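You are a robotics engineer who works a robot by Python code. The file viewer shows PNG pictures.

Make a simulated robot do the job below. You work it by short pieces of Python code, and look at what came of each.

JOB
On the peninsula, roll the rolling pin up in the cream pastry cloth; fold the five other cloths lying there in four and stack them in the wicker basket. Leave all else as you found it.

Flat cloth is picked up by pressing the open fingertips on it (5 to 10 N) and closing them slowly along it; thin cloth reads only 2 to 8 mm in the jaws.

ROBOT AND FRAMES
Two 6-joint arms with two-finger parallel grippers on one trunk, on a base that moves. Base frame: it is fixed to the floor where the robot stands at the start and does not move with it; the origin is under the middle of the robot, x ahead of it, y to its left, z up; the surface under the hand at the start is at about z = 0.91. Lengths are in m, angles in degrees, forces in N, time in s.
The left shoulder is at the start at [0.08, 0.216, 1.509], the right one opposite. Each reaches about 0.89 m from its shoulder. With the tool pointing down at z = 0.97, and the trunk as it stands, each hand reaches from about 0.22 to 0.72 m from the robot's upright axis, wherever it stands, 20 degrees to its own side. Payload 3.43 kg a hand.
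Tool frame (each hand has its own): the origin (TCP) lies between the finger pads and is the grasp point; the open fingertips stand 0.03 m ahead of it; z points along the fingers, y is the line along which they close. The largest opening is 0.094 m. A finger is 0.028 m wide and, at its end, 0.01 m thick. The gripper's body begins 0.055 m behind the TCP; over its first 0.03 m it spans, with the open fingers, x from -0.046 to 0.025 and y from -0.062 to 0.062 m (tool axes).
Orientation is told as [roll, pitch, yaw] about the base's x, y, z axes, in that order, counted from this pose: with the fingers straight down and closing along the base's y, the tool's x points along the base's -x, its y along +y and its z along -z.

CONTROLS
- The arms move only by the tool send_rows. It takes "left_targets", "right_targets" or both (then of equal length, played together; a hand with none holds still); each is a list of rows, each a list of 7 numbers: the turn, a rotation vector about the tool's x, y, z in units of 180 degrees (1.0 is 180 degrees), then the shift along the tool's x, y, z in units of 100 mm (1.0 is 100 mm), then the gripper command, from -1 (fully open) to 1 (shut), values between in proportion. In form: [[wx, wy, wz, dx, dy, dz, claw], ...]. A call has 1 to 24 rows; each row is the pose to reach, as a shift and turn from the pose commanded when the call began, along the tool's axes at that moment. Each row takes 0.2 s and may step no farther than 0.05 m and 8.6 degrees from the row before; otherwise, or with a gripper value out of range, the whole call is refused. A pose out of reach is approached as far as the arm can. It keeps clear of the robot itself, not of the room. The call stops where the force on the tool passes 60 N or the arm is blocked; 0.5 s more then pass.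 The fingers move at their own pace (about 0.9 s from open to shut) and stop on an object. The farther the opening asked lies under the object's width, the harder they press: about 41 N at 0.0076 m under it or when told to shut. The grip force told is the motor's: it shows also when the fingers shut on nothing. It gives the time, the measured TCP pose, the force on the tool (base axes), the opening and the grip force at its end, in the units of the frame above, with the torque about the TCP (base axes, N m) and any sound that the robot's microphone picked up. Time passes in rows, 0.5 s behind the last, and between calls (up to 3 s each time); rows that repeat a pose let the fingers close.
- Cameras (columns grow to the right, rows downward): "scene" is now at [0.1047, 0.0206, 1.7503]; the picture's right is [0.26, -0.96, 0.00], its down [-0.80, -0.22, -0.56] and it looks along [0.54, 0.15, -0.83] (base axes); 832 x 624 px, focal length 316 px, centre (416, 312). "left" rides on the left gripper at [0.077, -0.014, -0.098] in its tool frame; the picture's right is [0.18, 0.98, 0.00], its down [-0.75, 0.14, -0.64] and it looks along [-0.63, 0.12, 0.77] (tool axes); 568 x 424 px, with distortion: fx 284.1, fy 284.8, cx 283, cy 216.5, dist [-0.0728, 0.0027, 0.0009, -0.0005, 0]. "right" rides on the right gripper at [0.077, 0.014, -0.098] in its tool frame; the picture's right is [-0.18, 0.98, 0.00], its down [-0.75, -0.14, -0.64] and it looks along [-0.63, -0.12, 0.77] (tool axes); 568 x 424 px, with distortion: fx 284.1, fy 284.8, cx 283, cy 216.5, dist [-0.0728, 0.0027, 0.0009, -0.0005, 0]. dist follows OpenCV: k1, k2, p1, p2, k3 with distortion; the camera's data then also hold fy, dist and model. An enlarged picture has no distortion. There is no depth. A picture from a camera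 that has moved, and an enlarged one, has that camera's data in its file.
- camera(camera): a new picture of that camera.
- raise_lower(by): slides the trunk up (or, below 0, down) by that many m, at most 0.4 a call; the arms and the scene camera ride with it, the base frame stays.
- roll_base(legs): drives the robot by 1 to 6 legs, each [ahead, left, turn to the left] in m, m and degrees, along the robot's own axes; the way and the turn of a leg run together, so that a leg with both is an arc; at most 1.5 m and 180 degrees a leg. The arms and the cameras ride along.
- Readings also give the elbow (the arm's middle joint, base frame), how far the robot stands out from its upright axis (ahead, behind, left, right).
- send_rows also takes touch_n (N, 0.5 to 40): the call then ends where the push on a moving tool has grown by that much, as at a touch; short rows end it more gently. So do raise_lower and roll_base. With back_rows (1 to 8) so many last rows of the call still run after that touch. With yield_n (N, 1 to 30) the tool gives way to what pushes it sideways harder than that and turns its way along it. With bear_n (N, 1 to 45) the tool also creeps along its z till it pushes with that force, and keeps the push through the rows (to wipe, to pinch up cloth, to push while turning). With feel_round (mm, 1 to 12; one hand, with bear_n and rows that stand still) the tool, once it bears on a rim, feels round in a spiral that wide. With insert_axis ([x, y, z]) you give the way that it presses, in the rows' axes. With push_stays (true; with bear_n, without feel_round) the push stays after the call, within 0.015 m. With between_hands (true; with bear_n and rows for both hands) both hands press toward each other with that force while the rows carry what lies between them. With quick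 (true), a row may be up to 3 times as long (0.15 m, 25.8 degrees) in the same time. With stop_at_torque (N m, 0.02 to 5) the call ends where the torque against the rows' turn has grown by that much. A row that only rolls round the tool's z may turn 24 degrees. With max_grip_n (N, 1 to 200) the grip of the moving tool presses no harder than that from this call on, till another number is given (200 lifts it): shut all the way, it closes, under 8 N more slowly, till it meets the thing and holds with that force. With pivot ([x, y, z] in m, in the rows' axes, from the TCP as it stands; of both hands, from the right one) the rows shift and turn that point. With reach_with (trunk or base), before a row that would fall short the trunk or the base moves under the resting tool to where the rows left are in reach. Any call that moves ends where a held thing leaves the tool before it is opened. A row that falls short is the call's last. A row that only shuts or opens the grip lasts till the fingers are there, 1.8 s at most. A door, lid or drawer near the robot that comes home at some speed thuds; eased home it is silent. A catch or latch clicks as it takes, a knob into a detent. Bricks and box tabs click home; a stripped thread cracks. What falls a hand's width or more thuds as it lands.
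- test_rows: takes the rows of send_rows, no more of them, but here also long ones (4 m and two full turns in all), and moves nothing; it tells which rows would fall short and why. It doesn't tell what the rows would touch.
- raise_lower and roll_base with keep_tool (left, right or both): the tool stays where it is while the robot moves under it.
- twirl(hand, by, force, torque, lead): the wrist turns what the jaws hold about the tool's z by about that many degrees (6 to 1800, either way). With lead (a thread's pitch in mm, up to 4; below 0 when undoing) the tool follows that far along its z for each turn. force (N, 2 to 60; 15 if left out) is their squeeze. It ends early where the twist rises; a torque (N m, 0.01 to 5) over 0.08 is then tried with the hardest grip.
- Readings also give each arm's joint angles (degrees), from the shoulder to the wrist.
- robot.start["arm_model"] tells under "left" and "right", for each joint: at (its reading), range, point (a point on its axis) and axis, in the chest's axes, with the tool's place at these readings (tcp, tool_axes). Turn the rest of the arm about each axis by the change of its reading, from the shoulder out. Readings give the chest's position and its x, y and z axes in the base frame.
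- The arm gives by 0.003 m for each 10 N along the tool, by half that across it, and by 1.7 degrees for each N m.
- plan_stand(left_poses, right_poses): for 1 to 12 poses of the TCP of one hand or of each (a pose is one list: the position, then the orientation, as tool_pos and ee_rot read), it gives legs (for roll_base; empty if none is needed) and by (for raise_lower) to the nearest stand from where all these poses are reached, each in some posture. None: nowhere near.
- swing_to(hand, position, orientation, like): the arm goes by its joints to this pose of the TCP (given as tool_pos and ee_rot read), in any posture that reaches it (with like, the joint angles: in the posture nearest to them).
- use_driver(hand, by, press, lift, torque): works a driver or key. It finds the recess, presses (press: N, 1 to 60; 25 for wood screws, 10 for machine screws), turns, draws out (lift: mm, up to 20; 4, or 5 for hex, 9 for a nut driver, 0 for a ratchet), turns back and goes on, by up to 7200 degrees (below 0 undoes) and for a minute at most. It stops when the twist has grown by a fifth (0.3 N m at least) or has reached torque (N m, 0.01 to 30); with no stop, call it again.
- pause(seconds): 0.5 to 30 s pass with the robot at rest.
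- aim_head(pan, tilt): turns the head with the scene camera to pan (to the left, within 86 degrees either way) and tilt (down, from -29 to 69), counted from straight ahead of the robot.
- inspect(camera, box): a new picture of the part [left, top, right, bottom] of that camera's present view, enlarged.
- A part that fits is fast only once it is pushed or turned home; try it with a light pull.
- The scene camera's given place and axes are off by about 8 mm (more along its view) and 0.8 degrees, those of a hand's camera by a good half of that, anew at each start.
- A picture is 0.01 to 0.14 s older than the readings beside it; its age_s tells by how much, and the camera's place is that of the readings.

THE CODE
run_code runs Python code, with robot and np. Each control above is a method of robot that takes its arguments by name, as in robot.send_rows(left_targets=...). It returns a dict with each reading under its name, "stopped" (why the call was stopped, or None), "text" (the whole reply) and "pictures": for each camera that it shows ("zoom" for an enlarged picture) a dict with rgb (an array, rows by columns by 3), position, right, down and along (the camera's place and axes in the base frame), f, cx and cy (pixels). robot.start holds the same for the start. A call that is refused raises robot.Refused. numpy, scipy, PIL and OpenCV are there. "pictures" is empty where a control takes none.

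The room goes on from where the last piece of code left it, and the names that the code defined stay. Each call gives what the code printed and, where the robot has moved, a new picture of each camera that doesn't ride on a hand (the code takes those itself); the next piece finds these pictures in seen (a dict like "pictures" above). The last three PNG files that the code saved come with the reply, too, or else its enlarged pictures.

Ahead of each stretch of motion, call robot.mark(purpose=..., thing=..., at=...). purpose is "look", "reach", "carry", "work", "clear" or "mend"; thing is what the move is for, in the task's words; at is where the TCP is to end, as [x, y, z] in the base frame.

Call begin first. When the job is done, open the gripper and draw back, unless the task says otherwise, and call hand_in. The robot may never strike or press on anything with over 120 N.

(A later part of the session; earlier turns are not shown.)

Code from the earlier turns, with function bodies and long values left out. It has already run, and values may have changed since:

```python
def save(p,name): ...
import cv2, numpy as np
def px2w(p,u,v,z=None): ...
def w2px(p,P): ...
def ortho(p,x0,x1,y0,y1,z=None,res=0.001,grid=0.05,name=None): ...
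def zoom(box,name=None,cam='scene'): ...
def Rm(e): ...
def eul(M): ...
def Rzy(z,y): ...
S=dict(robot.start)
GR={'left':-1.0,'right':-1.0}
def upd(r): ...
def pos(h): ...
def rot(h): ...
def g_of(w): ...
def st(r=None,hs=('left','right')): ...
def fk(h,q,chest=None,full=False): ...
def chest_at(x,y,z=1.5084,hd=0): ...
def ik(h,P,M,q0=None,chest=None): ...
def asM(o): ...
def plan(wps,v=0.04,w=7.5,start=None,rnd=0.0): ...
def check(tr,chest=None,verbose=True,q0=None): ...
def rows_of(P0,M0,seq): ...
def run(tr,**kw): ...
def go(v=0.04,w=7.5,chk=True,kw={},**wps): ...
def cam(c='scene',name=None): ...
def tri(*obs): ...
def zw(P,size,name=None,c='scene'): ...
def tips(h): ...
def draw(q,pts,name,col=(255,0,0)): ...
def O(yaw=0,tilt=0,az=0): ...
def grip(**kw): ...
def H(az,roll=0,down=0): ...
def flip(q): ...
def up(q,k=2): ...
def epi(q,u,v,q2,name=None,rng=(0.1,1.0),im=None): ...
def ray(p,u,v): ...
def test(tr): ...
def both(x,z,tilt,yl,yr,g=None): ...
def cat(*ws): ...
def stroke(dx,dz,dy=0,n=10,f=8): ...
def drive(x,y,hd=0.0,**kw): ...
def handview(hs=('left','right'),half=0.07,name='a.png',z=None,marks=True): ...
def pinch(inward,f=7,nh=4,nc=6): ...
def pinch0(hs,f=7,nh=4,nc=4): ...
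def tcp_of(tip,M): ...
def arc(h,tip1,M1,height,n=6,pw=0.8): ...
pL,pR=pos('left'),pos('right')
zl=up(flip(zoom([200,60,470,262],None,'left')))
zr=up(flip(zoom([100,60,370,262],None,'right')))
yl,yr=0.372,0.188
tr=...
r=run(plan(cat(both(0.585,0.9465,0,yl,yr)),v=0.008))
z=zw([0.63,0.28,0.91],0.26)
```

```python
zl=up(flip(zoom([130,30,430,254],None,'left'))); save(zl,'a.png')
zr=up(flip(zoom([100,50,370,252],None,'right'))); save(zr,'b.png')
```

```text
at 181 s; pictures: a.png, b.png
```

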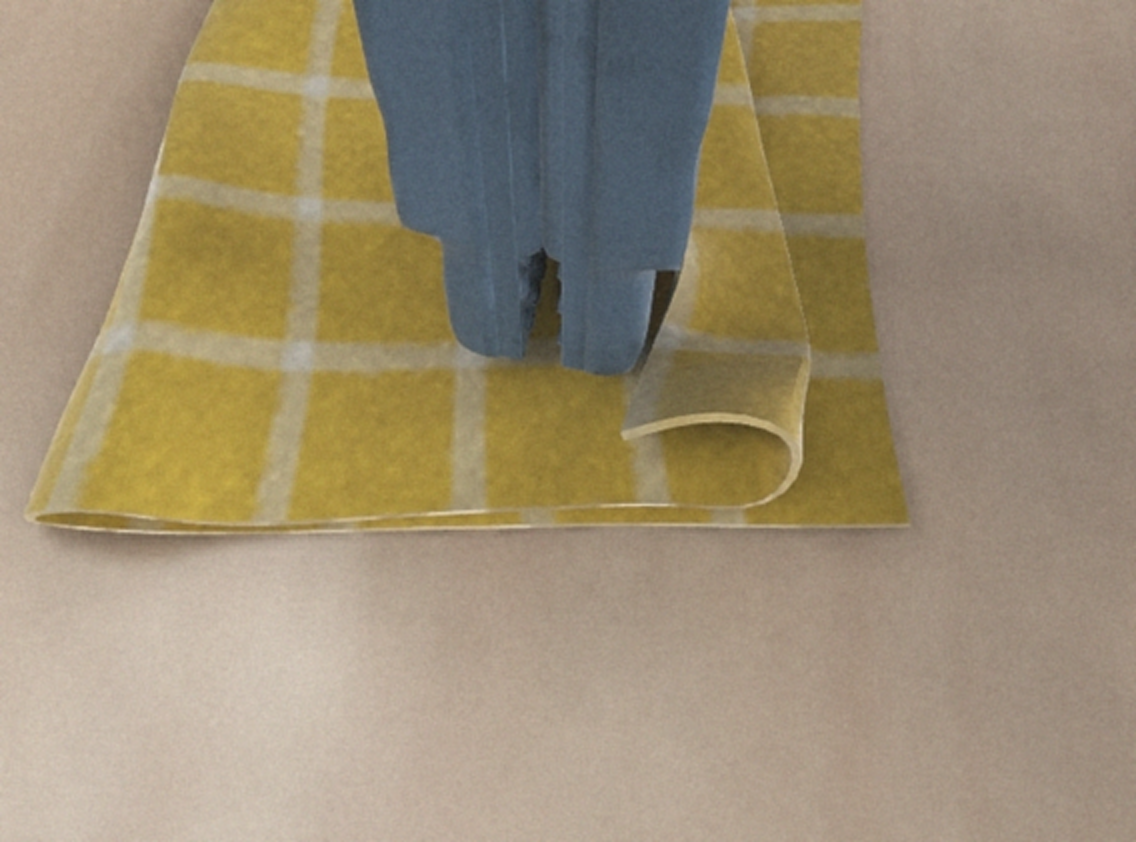

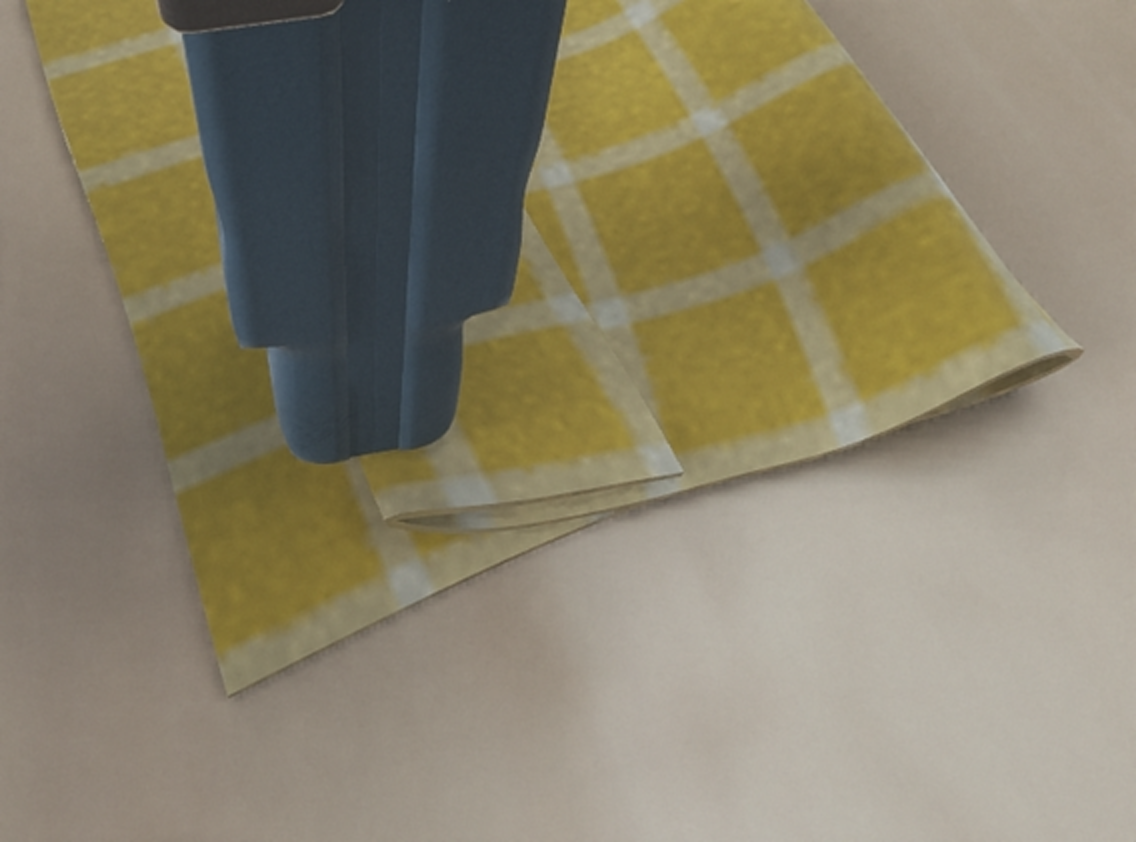

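```python
robot.mark(purpose='mend',thing='yellow checked cloth',at=[0.55,0.185,0.941])
tr=plan(dict(left=[([0.588,0.373,0.975],O(-90,0),0.7),([0.53,0.395,0.985],O(0,0),g_of(0.042))],right=[([0.588,0.187,0.975],O(90,0),0.7),([0.55,0.165,0.985],O(0,0),g_of(0.042))]),v=0.015,w=8)
if check(tr):
    r=run(tr); st(r)
    z=zw([0.6,0.28,0.91],0.3); ortho(z,0.48,0.75,0.1,0.46,res=0.0005,name='c.png'); handview()
```

```text
check left 14 rows err 0.0000 jump 8 elbow z 1.14 end q [ -22.   -9.    0.  114.   -0. -105.   22.] 
check right 14 rows err 0.0000 jump 7 elbow z 1.14 end q [ -17.   -7.    0.  112.   -0. -105.   17.] 
l [0.5295 0.3946 0.985 ] [-0.1 -0.3 -0.1] F [1.3, 0.2, -0.1] gap 0.0425 gf 0.1 q [-22.1, -9.2, 0.0, 114.0, 0.0, -104.5, 21.7]
r [0.5503 0.1648 0.9856] [ 0.3 -0.1  0.1] F [1.0, -0.6, -2.3] gap 0.043 gf 0.0 q [-16.9, -7.3, 0.0, 112.3, 0.3, -104.9, 17.1]
t 184.7 base [0.1764, 0.2884, 0.2] chest [0.1758, 0.2885, 1.5084]
  > left joints allow a turn about the tool's z of: [190.0, -150.0]
  > right joints allow a turn about the tool's z of: [150.0, -190.0]
at 185 s; pictures: scene, c.png, a.png
```

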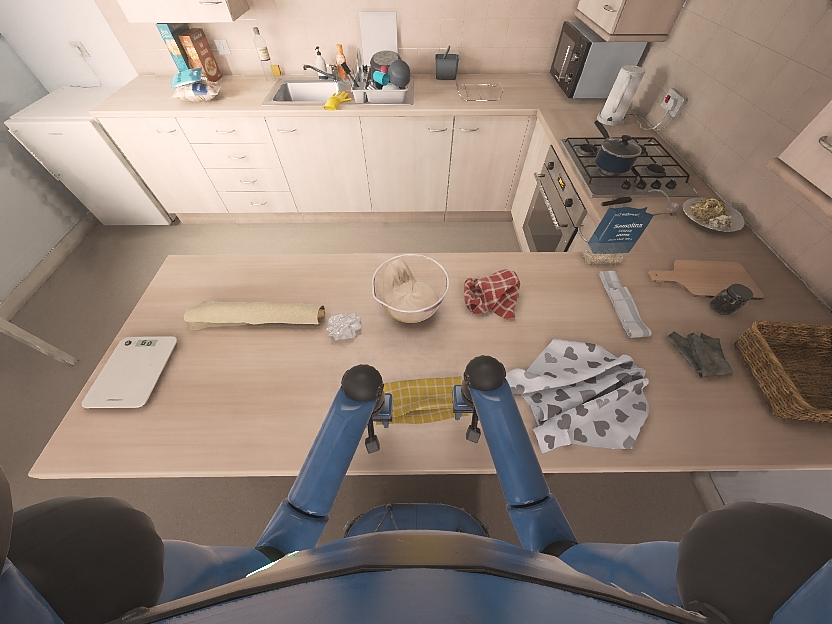

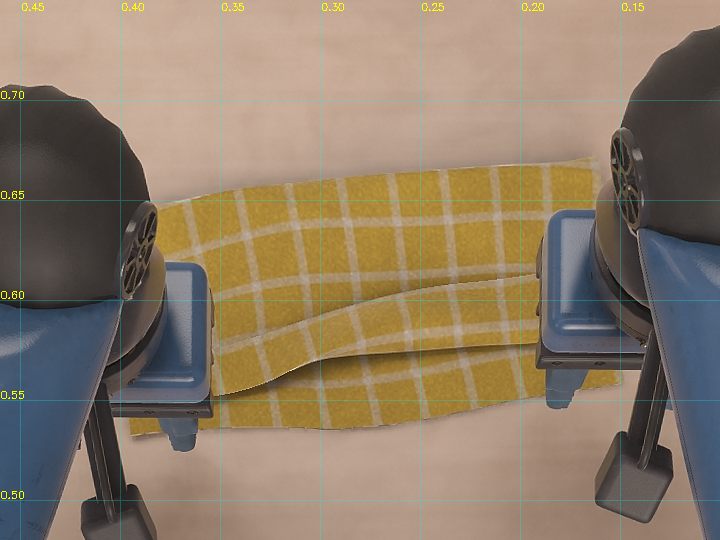

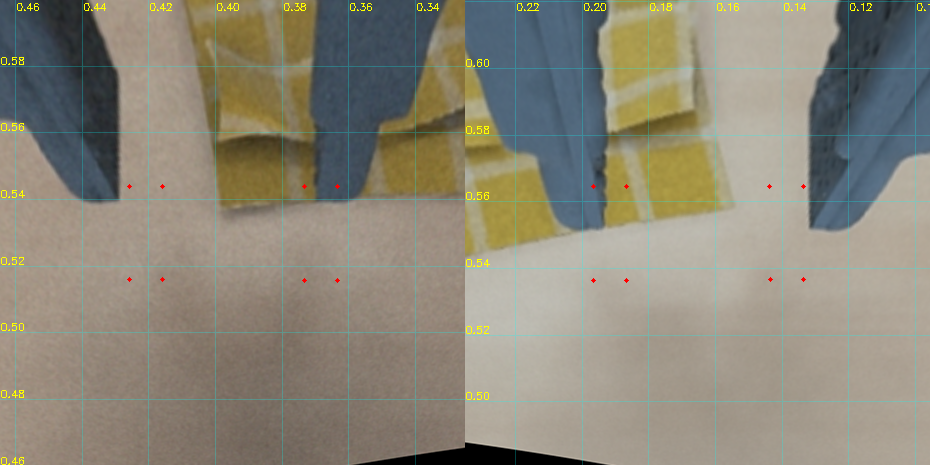

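```python
r=go(right=[([0.557,0.184,0.955],O(8,0),None),([0.557,0.184,0.9435],O(8,0),None)],left=[([0.533,0.36,0.97],O(0,0),None),([0.533,0.355,0.965],O(0,0),None)],v=0.015)
r=pinch0(['right']); st(r)
handview(); cam('right','b.png');
```

```text
l [0.5318 0.3562 0.9653] [-0.1  0.1 -0.1] F [0.5, -0.1, 0.8] gap 0.0425 gf 0.0 q [-28.3, -6.3, 0.0, 107.6, 0.1, -101.4, 27.9]
r [0.5566 0.1844 0.9413] [-0.2  0.1  8.3] F [-0.1, 1.2, 8.1] gap 0.0081 gf 27.8 q [-20.1, -5.6, 0.0, 102.6, -0.2, -97.1, 12.1]
t 188.9 base [0.1763, 0.2884, 0.2] chest [0.1743, 0.289, 1.5085]
  > left_mean force: [1.43, -0.71, -0.21]
  > right_mean force: [0.38, 1.13, 6.3]
  > right joints allow a turn about the tool's z of: [160.0, -180.0]
at 189 s; pictures: scene, a.png, b.png
```

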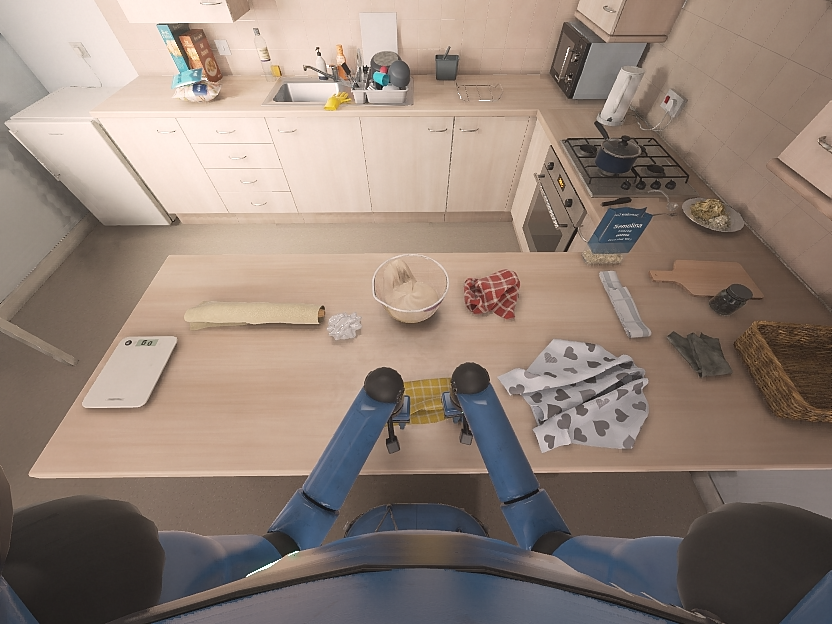

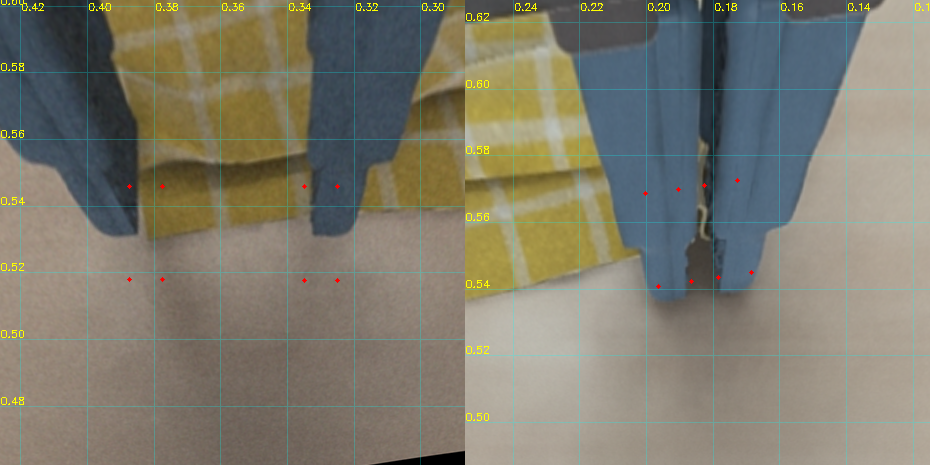

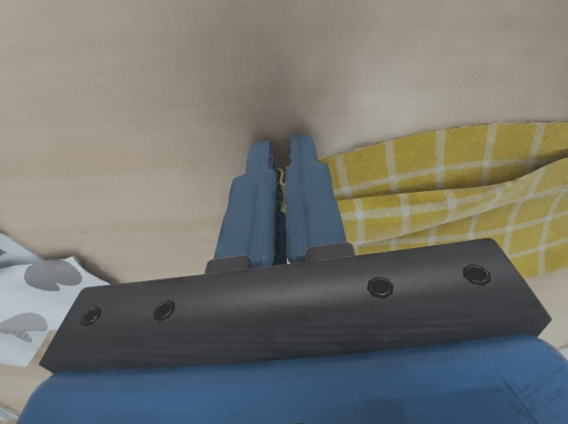

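```python
r=go(left=[([0.533,0.353,0.9435],O(-6,0),None)],v=0.012); st(r)
g0=GR['left']; d=rot('right').T@np.array([0,0.022,0])*10
Lr=[[0,0,0,0,0,0,g0]]*6+[[0,0,0,0,0,0,float(g)] for g in np.linspace(g0,1,5)[1:]]+[[0,0,0,0,0,0,1]]
Rr=[[0,0,0,*map(float,d*np.clip((i-2)/3,0,1)),1] for i in range(len(Lr))]
r=upd(robot.send_rows(left_targets=Lr,right_targets=Rr,bear_n=6)); GR['left']=1; st(r)
cam('left','a.png'); cam('right','b.png');
```

```text
l [0.5337 0.352  0.9435] [-0.1  0.1 -5.7] F [2.5, 0.0, 0.8] gap 0.0425 gf 0.0 q [-28.8, -5.9, 0.0, 103.3, 0.1, -97.5, 22.9]
r [0.5566 0.1844 0.9413] [-0.2  0.1  8.3] F [0.4, 1.2, 7.6] gap 0.0081 gf 28.6 q [-20.1, -5.6, 0.0, 102.6, -0.1, -97.1, 12.0]
t 190.5 base [0.1764, 0.2884, 0.2] chest [0.1744, 0.2889, 1.5084]
  > left joints allow a turn about the tool's z of: [190.0, -150.0]
l [0.5345 0.3519 0.9421] [ 0.1 -0.1 -5.8] F [1.4, -0.6, 6.1] gap 0.0025 gf 12.8 q [-28.9, -5.9, 0.0, 103.0, -0.1, -97.1, 22.8]
r [0.5566 0.2059 0.9414] [-0.4  0.1  8.2] F [1.9, -1.7, 5.7] gap 0.0079 gf 27.0 q [-23.7, -4.3, 0.0, 101.2, -0.3, -97.2, 15.8]
t 198.9 base [0.1764, 0.2884, 0.2] chest [0.1743, 0.2885, 1.5084]
  > left_mean force: [1.36, -0.42, 6.11]
  > right_mean force: [1.85, -1.52, 5.97]
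  > left joints allow a turn about the tool's z of: [190.0, -150.0]
  > right joints allow a turn about the tool's z of: [150.0, -180.0]
at 199 s; pictures: scene, a.png, b.png
```

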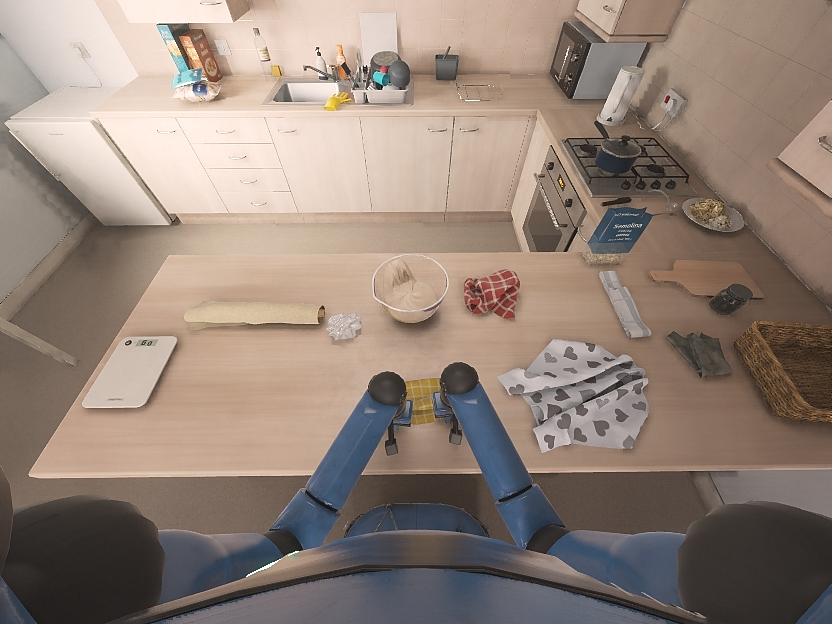

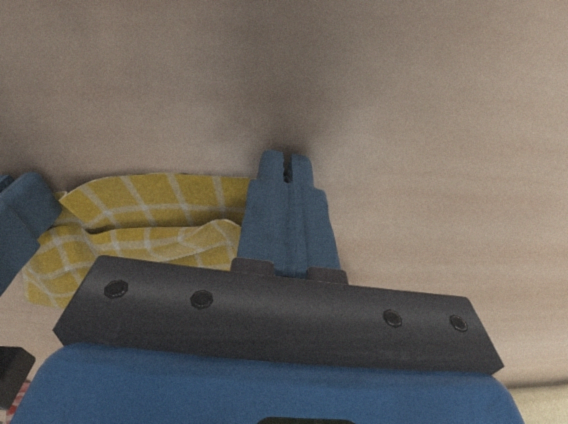

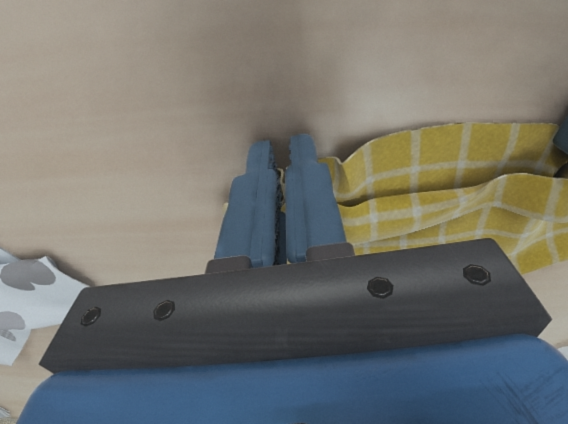

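```python
def tips2(x,z,tilt,yl,yr,yaw=(-90,90),g=None):
    Ml,Mr=O(yaw[0],tilt),O(yaw[1],tilt)
    return dict(left=(tcp_of([x,yl,z],Ml),Ml,g),right=(tcp_of([x,yr,z],Mr),Mr,g))
robot.mark(purpose='work',thing='yellow checked cloth',at=[0.58,0.2,1.2])
yl,yr=0.360,0.198
tr=plan(cat(tips2(0.55,0.96,8,yl-0.003,yr+0.003,(0,0)),tips2(0.58,1.08,35,yl,yr,(0,0)),tips2(0.61,1.18,55,yl,yr,(0,0))),v=0.025)
if check(tr):
    r=run(tr); st(r)
    zw([0.61,0.28,1.05],0.35,'a.png'); cam('left','b.png'); cam('right','c.png')
```

```text
check left 11 rows err 0.0000 jump 5 elbow z 1.14 end q [-42. -14.   0. 142. -33. -82.  32.] 
check right 11 rows err 0.0000 jump 7 elbow z 1.14 end q [-37. -17.   0. 144. -30. -80.  29.] 
l [0.5859 0.3595 1.1949] [  0.3 -54.7  -0.6] F [1.8, -1.8, 1.8] gap 0.0025 gf 12.2 q [-41.7, -14.6, 0.0, 142.3, -32.9, -82.4, 31.5]
r [0.5862 0.1971 1.1936] [  0.2 -54.7  -0.6] F [-1.5, -1.0, -2.6] gap 0.0079 gf 27.5 q [-37.3, -17.1, 0.0, 144.0, -30.5, -80.3, 30.0]
t 202.2 base [0.1764, 0.2884, 0.2] chest [0.1756, 0.2886, 1.5084]
  > left joints allow a turn about the tool's z of: [200.0, -140.0]
  > right joints allow a turn about the tool's z of: [140.0, -200.0]
at 203 s; pictures: scene, a.png, b.png, c.png
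```

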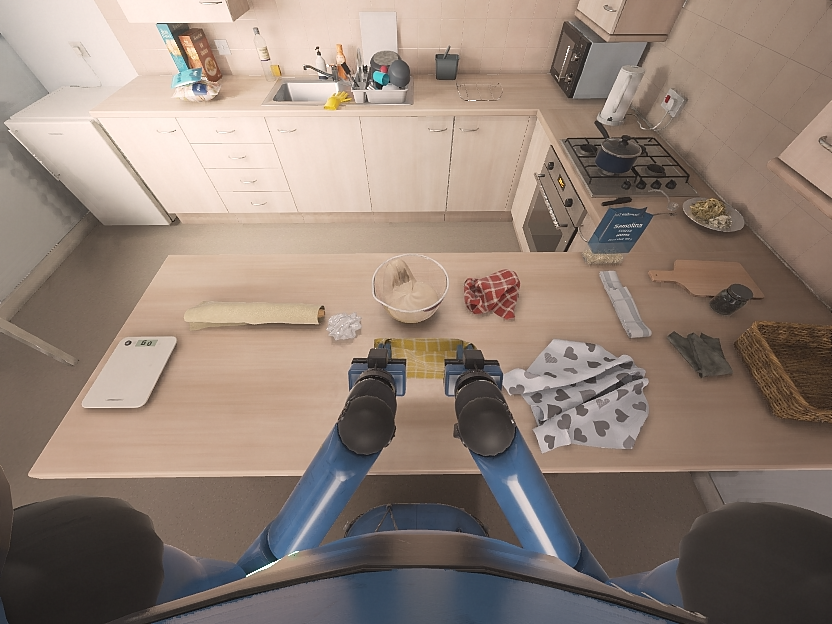

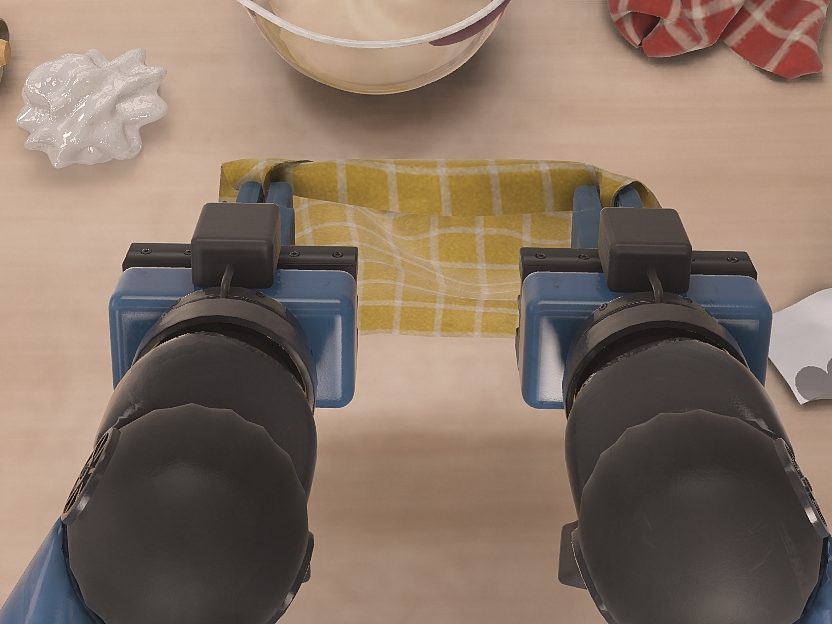

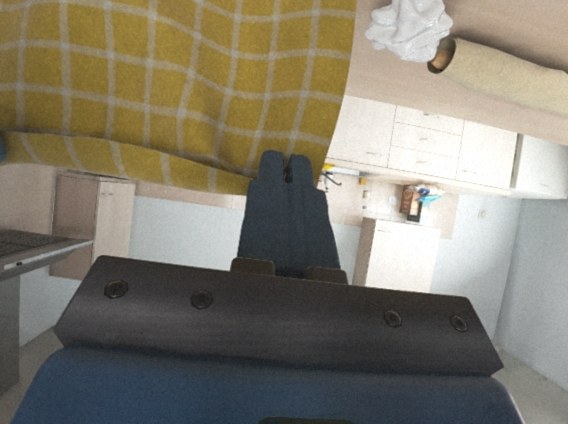

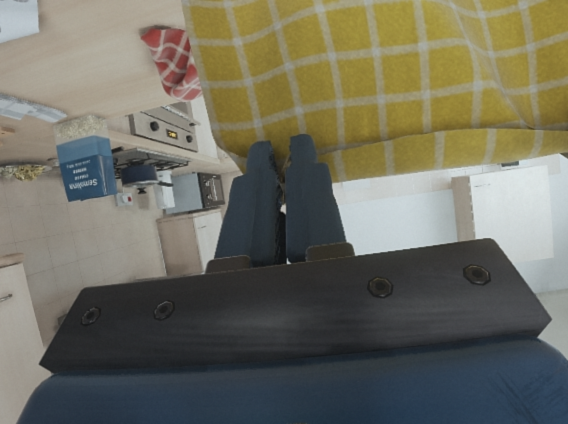

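```python
p=cam(); o,d=ray(p,425,378); print(o+d*(0.625-o[0])/d[0])
robot.mark(purpose='work',thing='yellow checked cloth',at=[0.71,0.2,1.045])
tr=plan(cat(tips2(0.555,1.15,45,yl,yr,(0,0)),tips2(0.59,1.105,38,yl,yr,(0,0)),tips2(0.68,1.03,18,yl,yr,(0,0)),tips2(0.725,1.012,10,yl,yr,(0,0))),v=0.02)
if check(tr):
    r=run(tr); st(r)
    z=zw([0.65,0.28,0.91],0.3,'a.png'); cam('left','b.png'); cam('right','c.png')
```

```text
[0.625  0.2682 0.9989]
check left 16 rows err 0.0000 jump 6 elbow z 1.14 end q [ -19.   17.    0.   92.   -3. -100.   18.] 
check right 16 rows err 0.0024 jump 6 elbow z 1.14 end q [ -16.   16.    0.   94.   -3. -100.   16.] (2, array([-43., -21.,   0., 147., -29., -90.,  34.]))
l [0.5343 0.3601 1.171 ] [  0.2 -45.   -0.1] F [2.7, -1.1, 0.0] gap 0.0025 gf 12.6 q [-47.4, -18.0, 0.0, 145.5, -31.4, -92.9, 35.6]
r [0.5443 0.1983 1.1738] [  0.1 -46.7   0. ] F [1.0, -0.9, -3.5] gap 0.0079 gf 28.0 q [-41.7, -20.4, 0.0, 146.8, -29.0, -88.3, 32.6]
t 204.3 base [0.1764, 0.2884, 0.2] chest [0.1759, 0.2888, 1.5084]
  > right hand out of reach, approached as far as the arm can: row 3 (row 3: joint 3 at its end (1 is at the shoulder); short by 0.01 m and 2.0 degrees)
  > left joints allow a turn about the tool's z of: [200.0, -130.0]
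  > right joints allow a turn about the tool's z of: [140.0, -200.0]
at 207 s; pictures: scene, a.png, b.png, c.png
```

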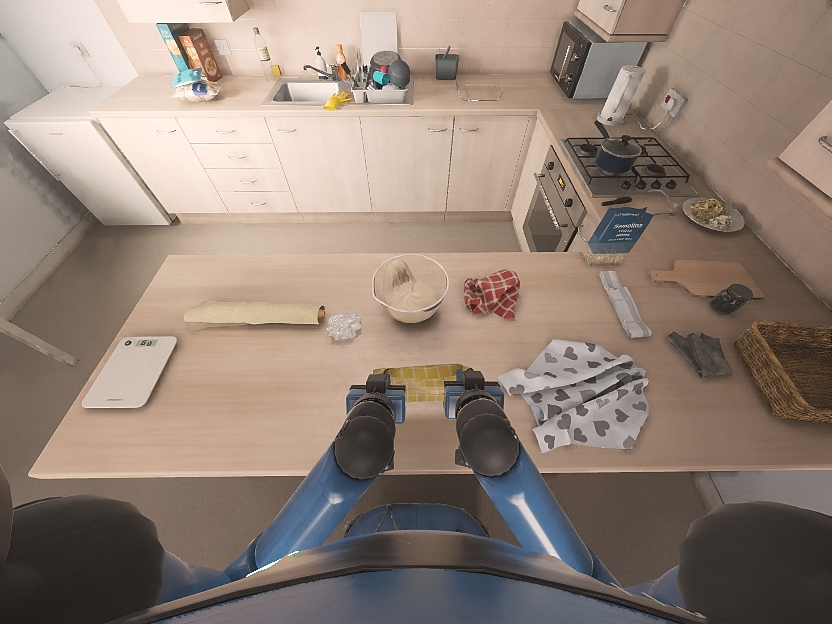

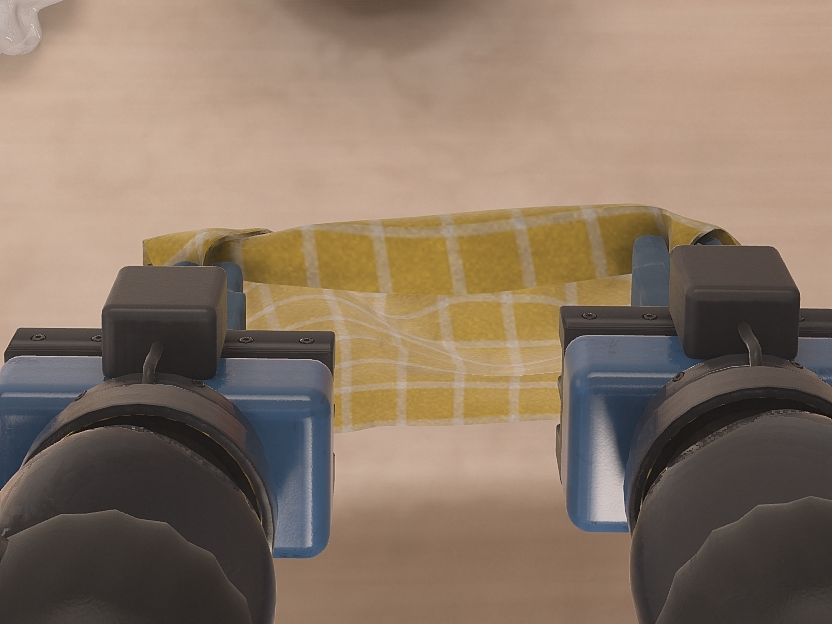

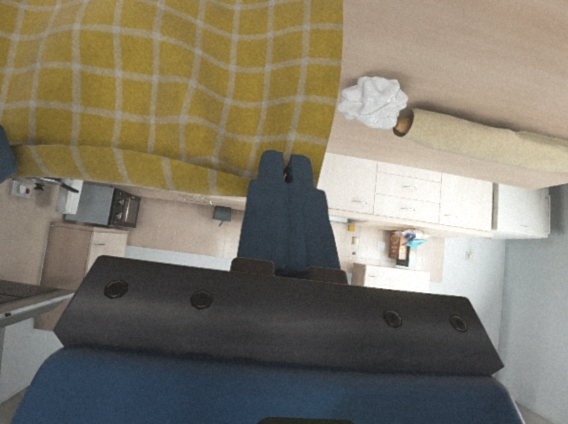

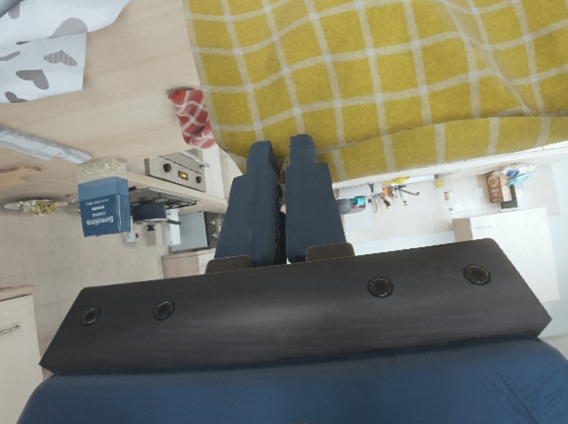

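```python
def run(tr,**kw):
    hs=list(tr); n=len(tr[hs[0]]); base={h:(pos(h),rot(h)) for h in hs}
    nc=int(np.ceil(n/24)); sz=int(np.ceil(n/nc))
    for i in range(0,n,sz):
        a={h+'_targets':rows_of(*base[h],tr[h][i:i+sz]) for h in hs}
        r=upd(robot.send_rows(**a,**kw))
        for h in hs:
            last=tr[h][i:i+sz][-1]; base[h]=last[:2]; GR[h]=last[2]
        if r['stopped'] or 'out of reach' in r['text']: break
    return r
def check(tr,chest=None,verbose=True,q0=None):
    ok=True
    for h in tr:
        q=np.array(S[h+'_joint angles'] if q0 is None else q0[h],float); worst=0; jump=0; ez=9
        for i,(P,M,g) in enumerate(tr[h]):
            q2,e=ik(h,P,M,q,chest)
            if i or q0 is None: jump=max(jump,np.abs(q2-q).max())
            q=q2
            if e>worst: worst=e; wi=(i,q.round())
            ez=min(ez,fk(h,q,chest,True)[2][3][2])
        good=worst<0.0006 and jump<45
        if verbose or not good: print('check',h,len(tr[h]),'rows err %.4f jump %.0f elbow z %.2f'%(worst,jump,ez),'end q',q.round(), wi if worst>0.0006 else '')
        ok&=good
    return ok
def safe(tr):
    if not check(tr,verbose=False): return False
    n=len(tr[list(tr)[0]]); k=max(1,int(np.ceil(n/23)))
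    t=robot.test_rows(**{h+'_targets':rows_of(pos(h),rot(h),tr[h][k-1::k]+[tr[h][-1]]) for h in tr})['text']
    if 'every row' not in t: print(t[:700]); return False
    return True
zoom([395,355,460,410],'a.png');
```

```text
at 207 s; pictures: a.png
```

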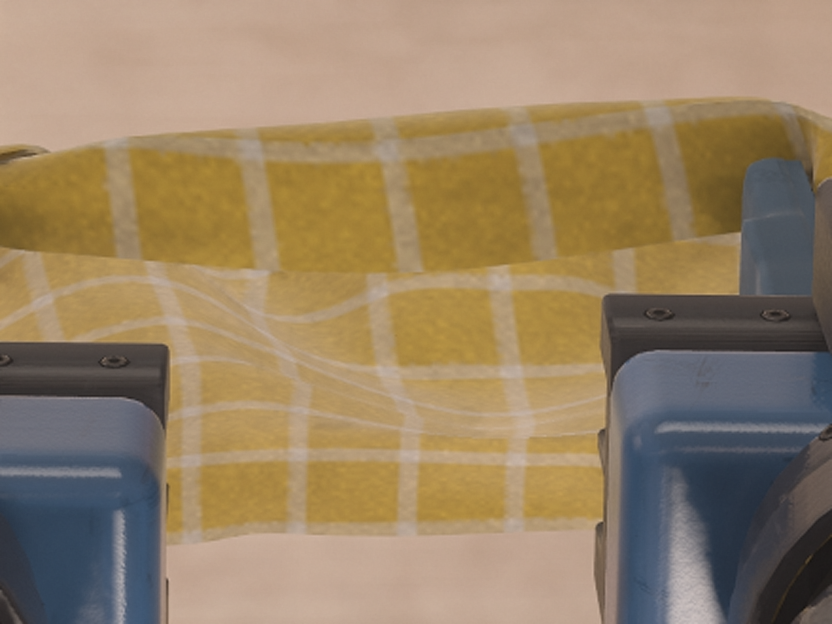

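```python
tr=plan(cat(tips2(0.575,1.11,38,yl,yr,(0,0)),tips2(0.67,1.025,18,yl,yr,(0,0)),tips2(0.715,1.005,8,yl,yr,(0,0))),v=0.02)
if safe(tr):
    r=run(tr); st(r)
    z=zw([0.65,0.28,0.91],0.3,'a.png'); cam('left','b.png'); ortho(z,0.48,0.8,0.1,0.46,res=0.0005,name='c.png')
```

```text
l [0.7111 0.3603 1.0348] [-0.3 -8.   0.3] F [1.7, 0.0, -0.9] gap 0.0025 gf 12.7 q [-18.8, 16.4, 0.0, 92.3, -2.4, -101.0, 18.2]
r [0.7111 0.1983 1.0334] [-0.1 -8.1  0.3] F [0.4, 0.8, -2.3] gap 0.0079 gf 28.0 q [-16.2, 15.2, 0.0, 93.8, -2.4, -101.2, 15.5]
t 211.2 base [0.1764, 0.2884, 0.2] chest [0.1765, 0.2885, 1.5084]
  > left joints allow a turn about the tool's z of: [190.0, -150.0]
  > right joints allow a turn about the tool's z of: [150.0, -180.0]
at 211 s; pictures: scene, a.png, b.png, c.png
```

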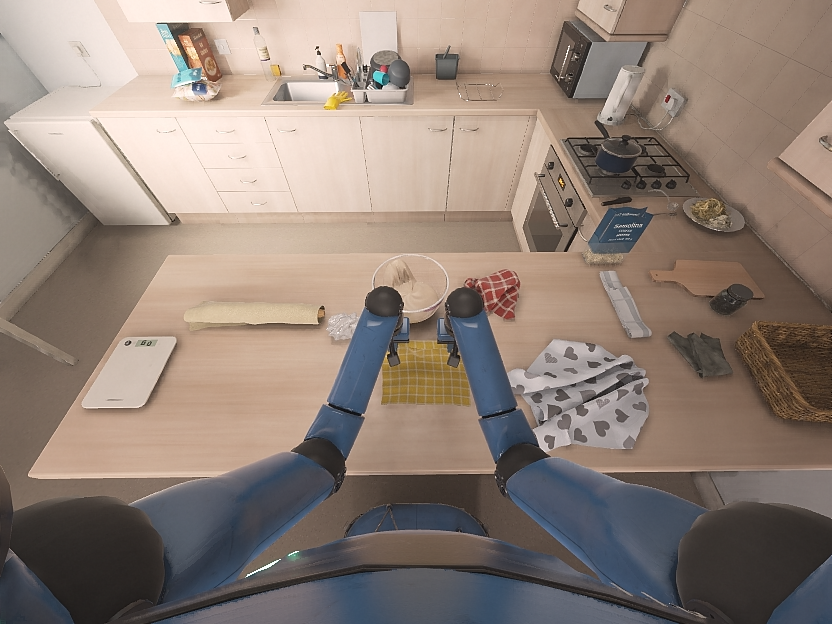

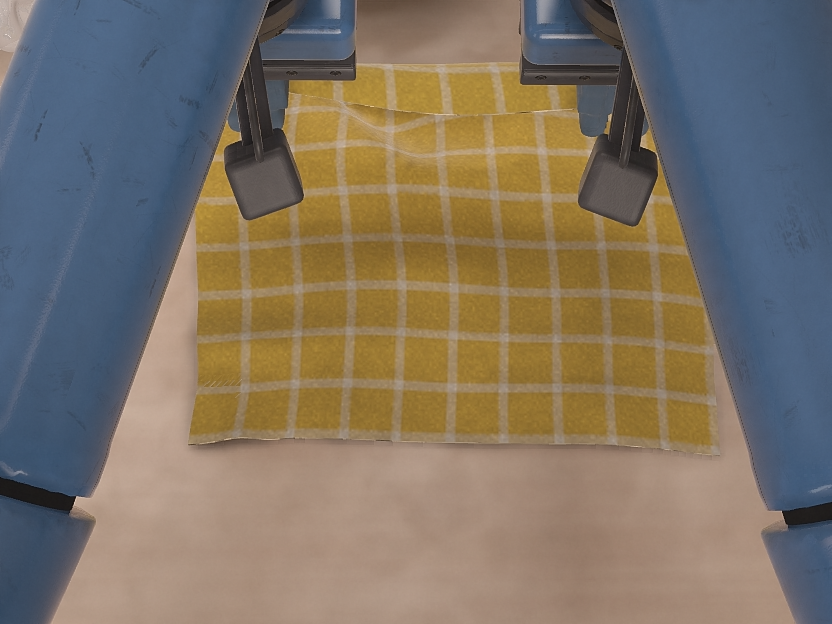

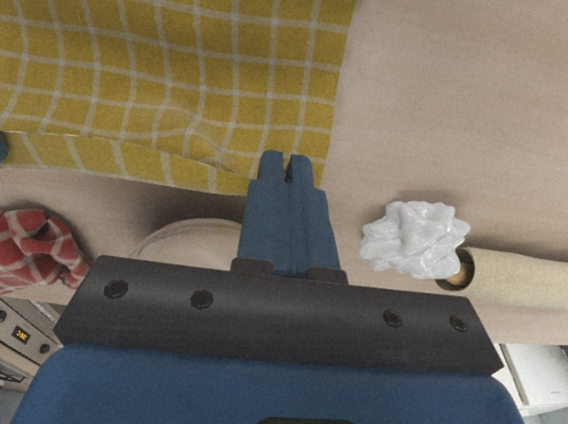

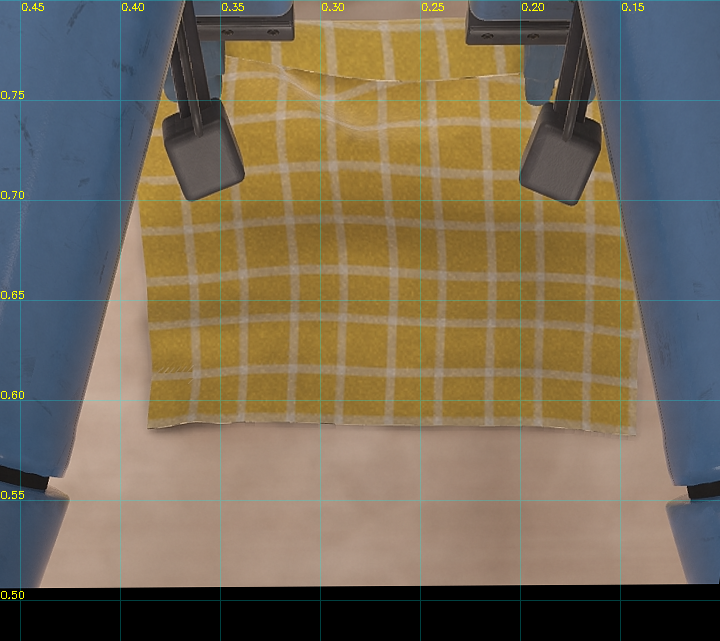

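```python
robot.mark(purpose='work',thing='yellow checked cloth',at=[0.593,0.188,0.948])
yl,yr=0.349,0.189
tr=plan(cat(tips2(0.69,0.995,4,yl+0.005,yr+0.004,(0,0)),tips2(0.645,0.98,2,yl,yr,(0,0)),tips2(0.607,0.95,0,yl,yr,(0,0)),tips2(0.592,0.919,0,yl,yr,(0,0))),v=0.015)
if safe(tr):
    r=run(tr); st(r)
    z=zw([0.65,0.28,0.91],0.3,'a.png'); cam('left','b.png'); handview(name='c.png')
```

```text
l [0.5917 0.3487 0.9493] [ 0.3 -0.1  0. ] F [0.7, -0.3, -1.1] gap 0.0025 gf 12.7 q [-25.2, 2.4, 0.0, 95.4, -0.3, -97.8, 25.0]
r [0.5912 0.1902 0.9496] [-0.2  0.1 -0.2] F [1.1, 1.0, -0.7] gap 0.0079 gf 27.6 q [-19.1, -0.2, 0.0, 98.4, -0.1, -98.4, 19.5]
t 214.2 base [0.1764, 0.2884, 0.2] chest [0.1754, 0.2885, 1.5084]
  > left joints allow a turn about the tool's z of: [190.0, -140.0]
  > right joints allow a turn about the tool's z of: [150.0, -190.0]
at 214 s; pictures: scene, a.png, b.png, c.png
```

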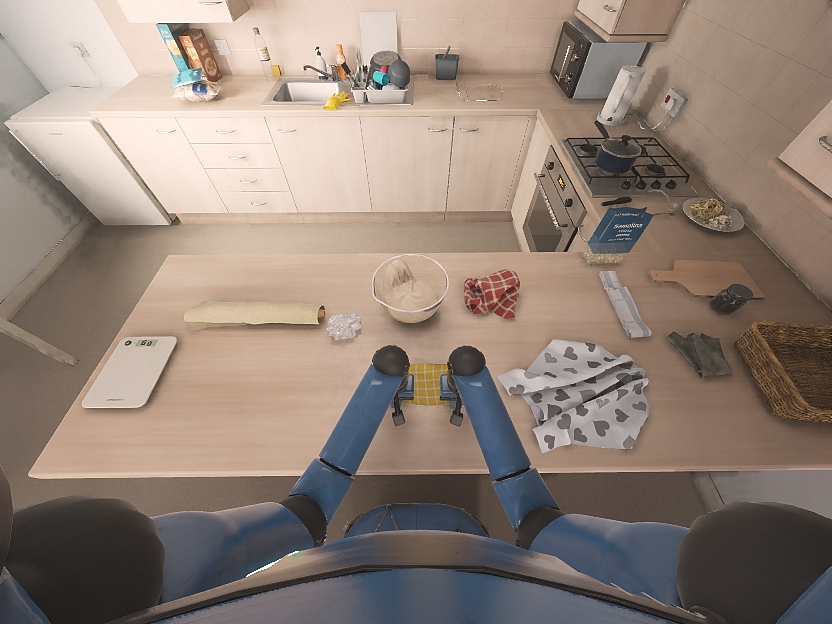

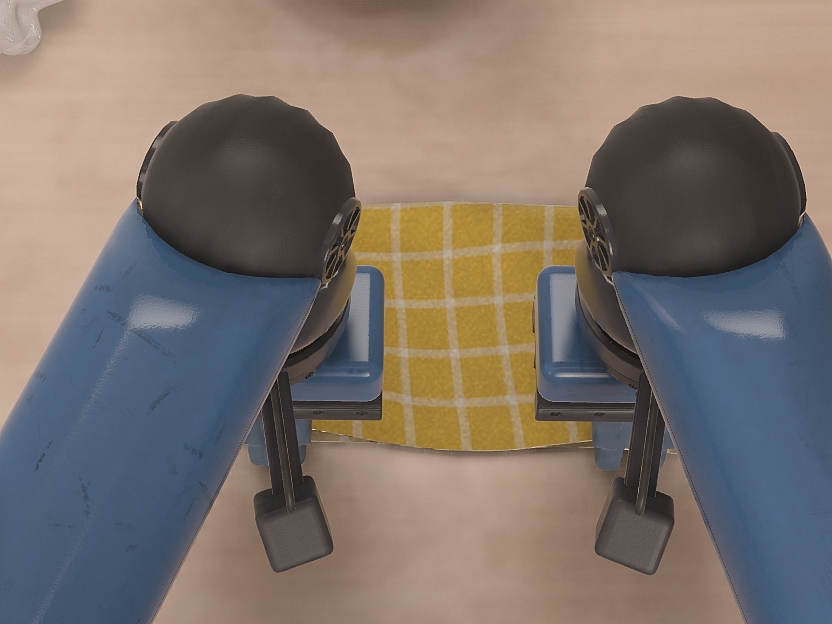

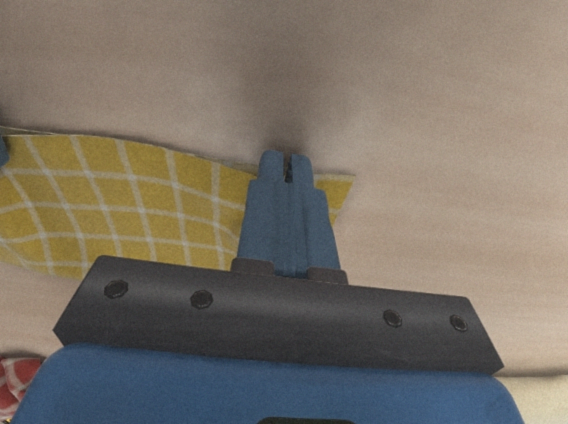

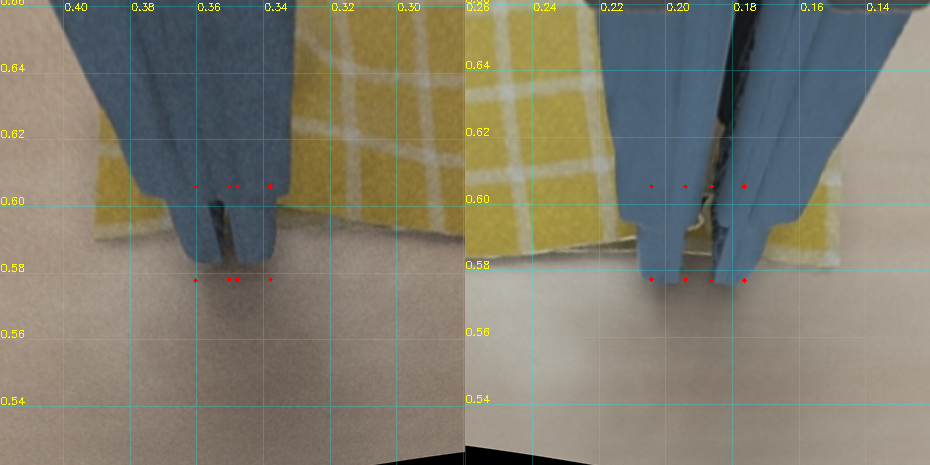

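```python
robot.mark(purpose='clear',thing='yellow checked cloth',at=[0.55,0.08,1.035])
pL,pR=pos('left'),pos('right')
tr=plan(dict(left=[(pL+[0,0.003,0.001],None,g_of(0.025)),(pL+[0,0.012,0.001],None,g_of(0.05)),(pL+[0,0.02,0.003],None,g_of(0.05)),(pL+[0,0.025,0.04],None,None),([0.55,0.48,1.03],O(-45,3),None)],
             right=[(pR+[0,-0.003,0.001],None,g_of(0.025)),(pR+[0,-0.012,0.001],None,g_of(0.05)),(pR+[0,-0.02,0.003],None,g_of(0.05)),(pR+[0,-0.025,0.04],None,None),([0.55,0.08,1.03],O(45,3),None)]),v=[0.003,0.003,0.004,0.02,0.035])
if safe(tr):
    r=run(tr); st(r)
    z=zw([0.65,0.28,0.91],0.26,'a.png'); ortho(z,0.52,0.78,0.1,0.46,res=0.0005,name='c.png')
```

```text
l [0.5492 0.4806 1.0292] [  1.7  -2.4 -45. ] F [0.9, -0.1, 0.7] gap 0.0499 gf 0.0 q [-4.8, -9.2, 0.0, 122.1, 0.2, -109.9, -40.3]
r [0.5493 0.0795 1.0295] [-2.1 -2.2 45. ] F [3.3, 2.4, -2.5] gap 0.0497 gf 0.0 q [-0.9, -9.7, 0.0, 122.6, 0.0, -109.8, -43.8]
t 218.1 base [0.1764, 0.2884, 0.2] chest [0.1753, 0.2887, 1.5084]
  > left joints allow a turn about the tool's z of: [130.0, -210.0]
  > right joints allow a turn about the tool's z of: [210.0, -120.0]
at 218 s; pictures: scene, a.png, c.png
```

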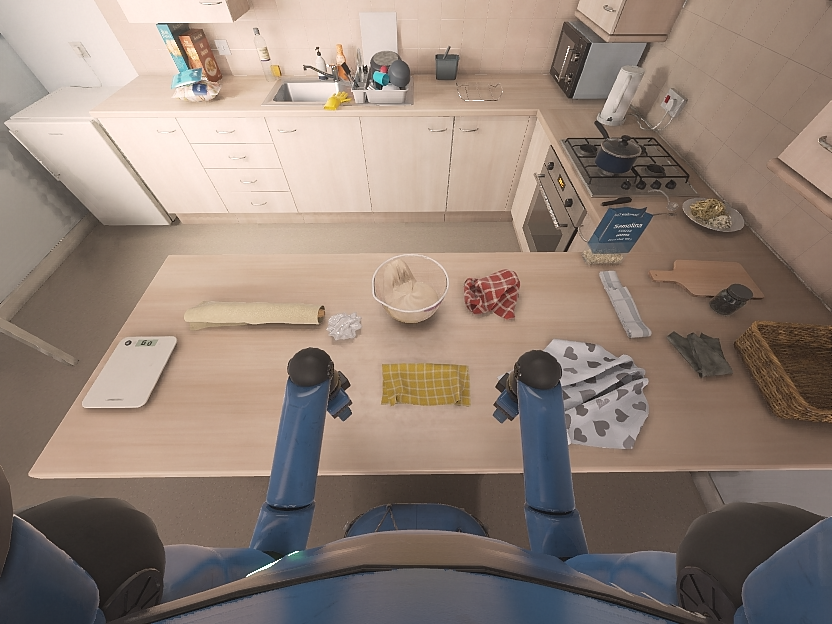

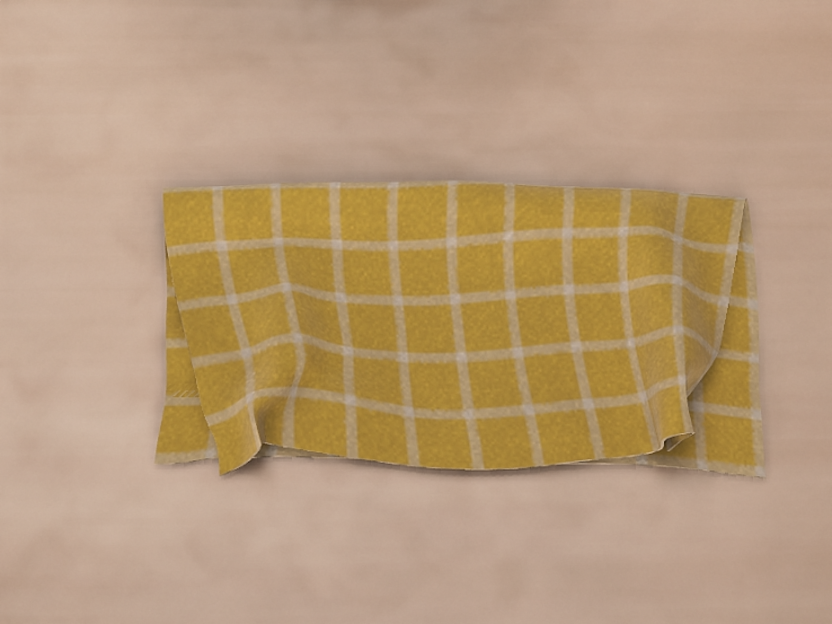

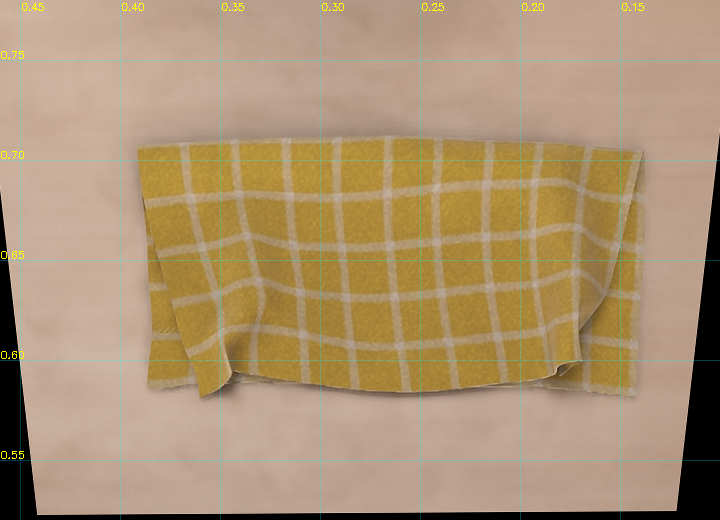

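```python
robot.mark(purpose='reach',thing='hearts cloth',at=[0.55,-0.35,1.03])
r=drive(0.175,-0.15,0); st(r)
z=zw([0.65,-0.14,0.91],0.46,'a.png'); ortho(z,0.42,0.86,-0.42,0.14,res=0.0006,name='b.png'); zh0=z
```

```text
l [0.5512 0.0436 1.0287] [  1.7  -2.3 -44.8] F [1.3, -0.3, -1.0] gap 0.0499 gf 0.0 q [-4.8, -9.1, 0.0, 121.9, 0.1, -110.0, -40.2]
r [ 0.5512 -0.3577  1.0299] [-2.  -2.2 44.9] F [1.1, 0.0, -1.6] gap 0.0497 gf 0.1 q [-0.8, -9.6, 0.0, 122.5, 0.2, -109.8, -43.7]
t 221.3 base [0.1797, -0.15, 0.2] chest [0.1767, -0.1477, 1.5084]
at 221 s; pictures: scene, a.png, b.png
```

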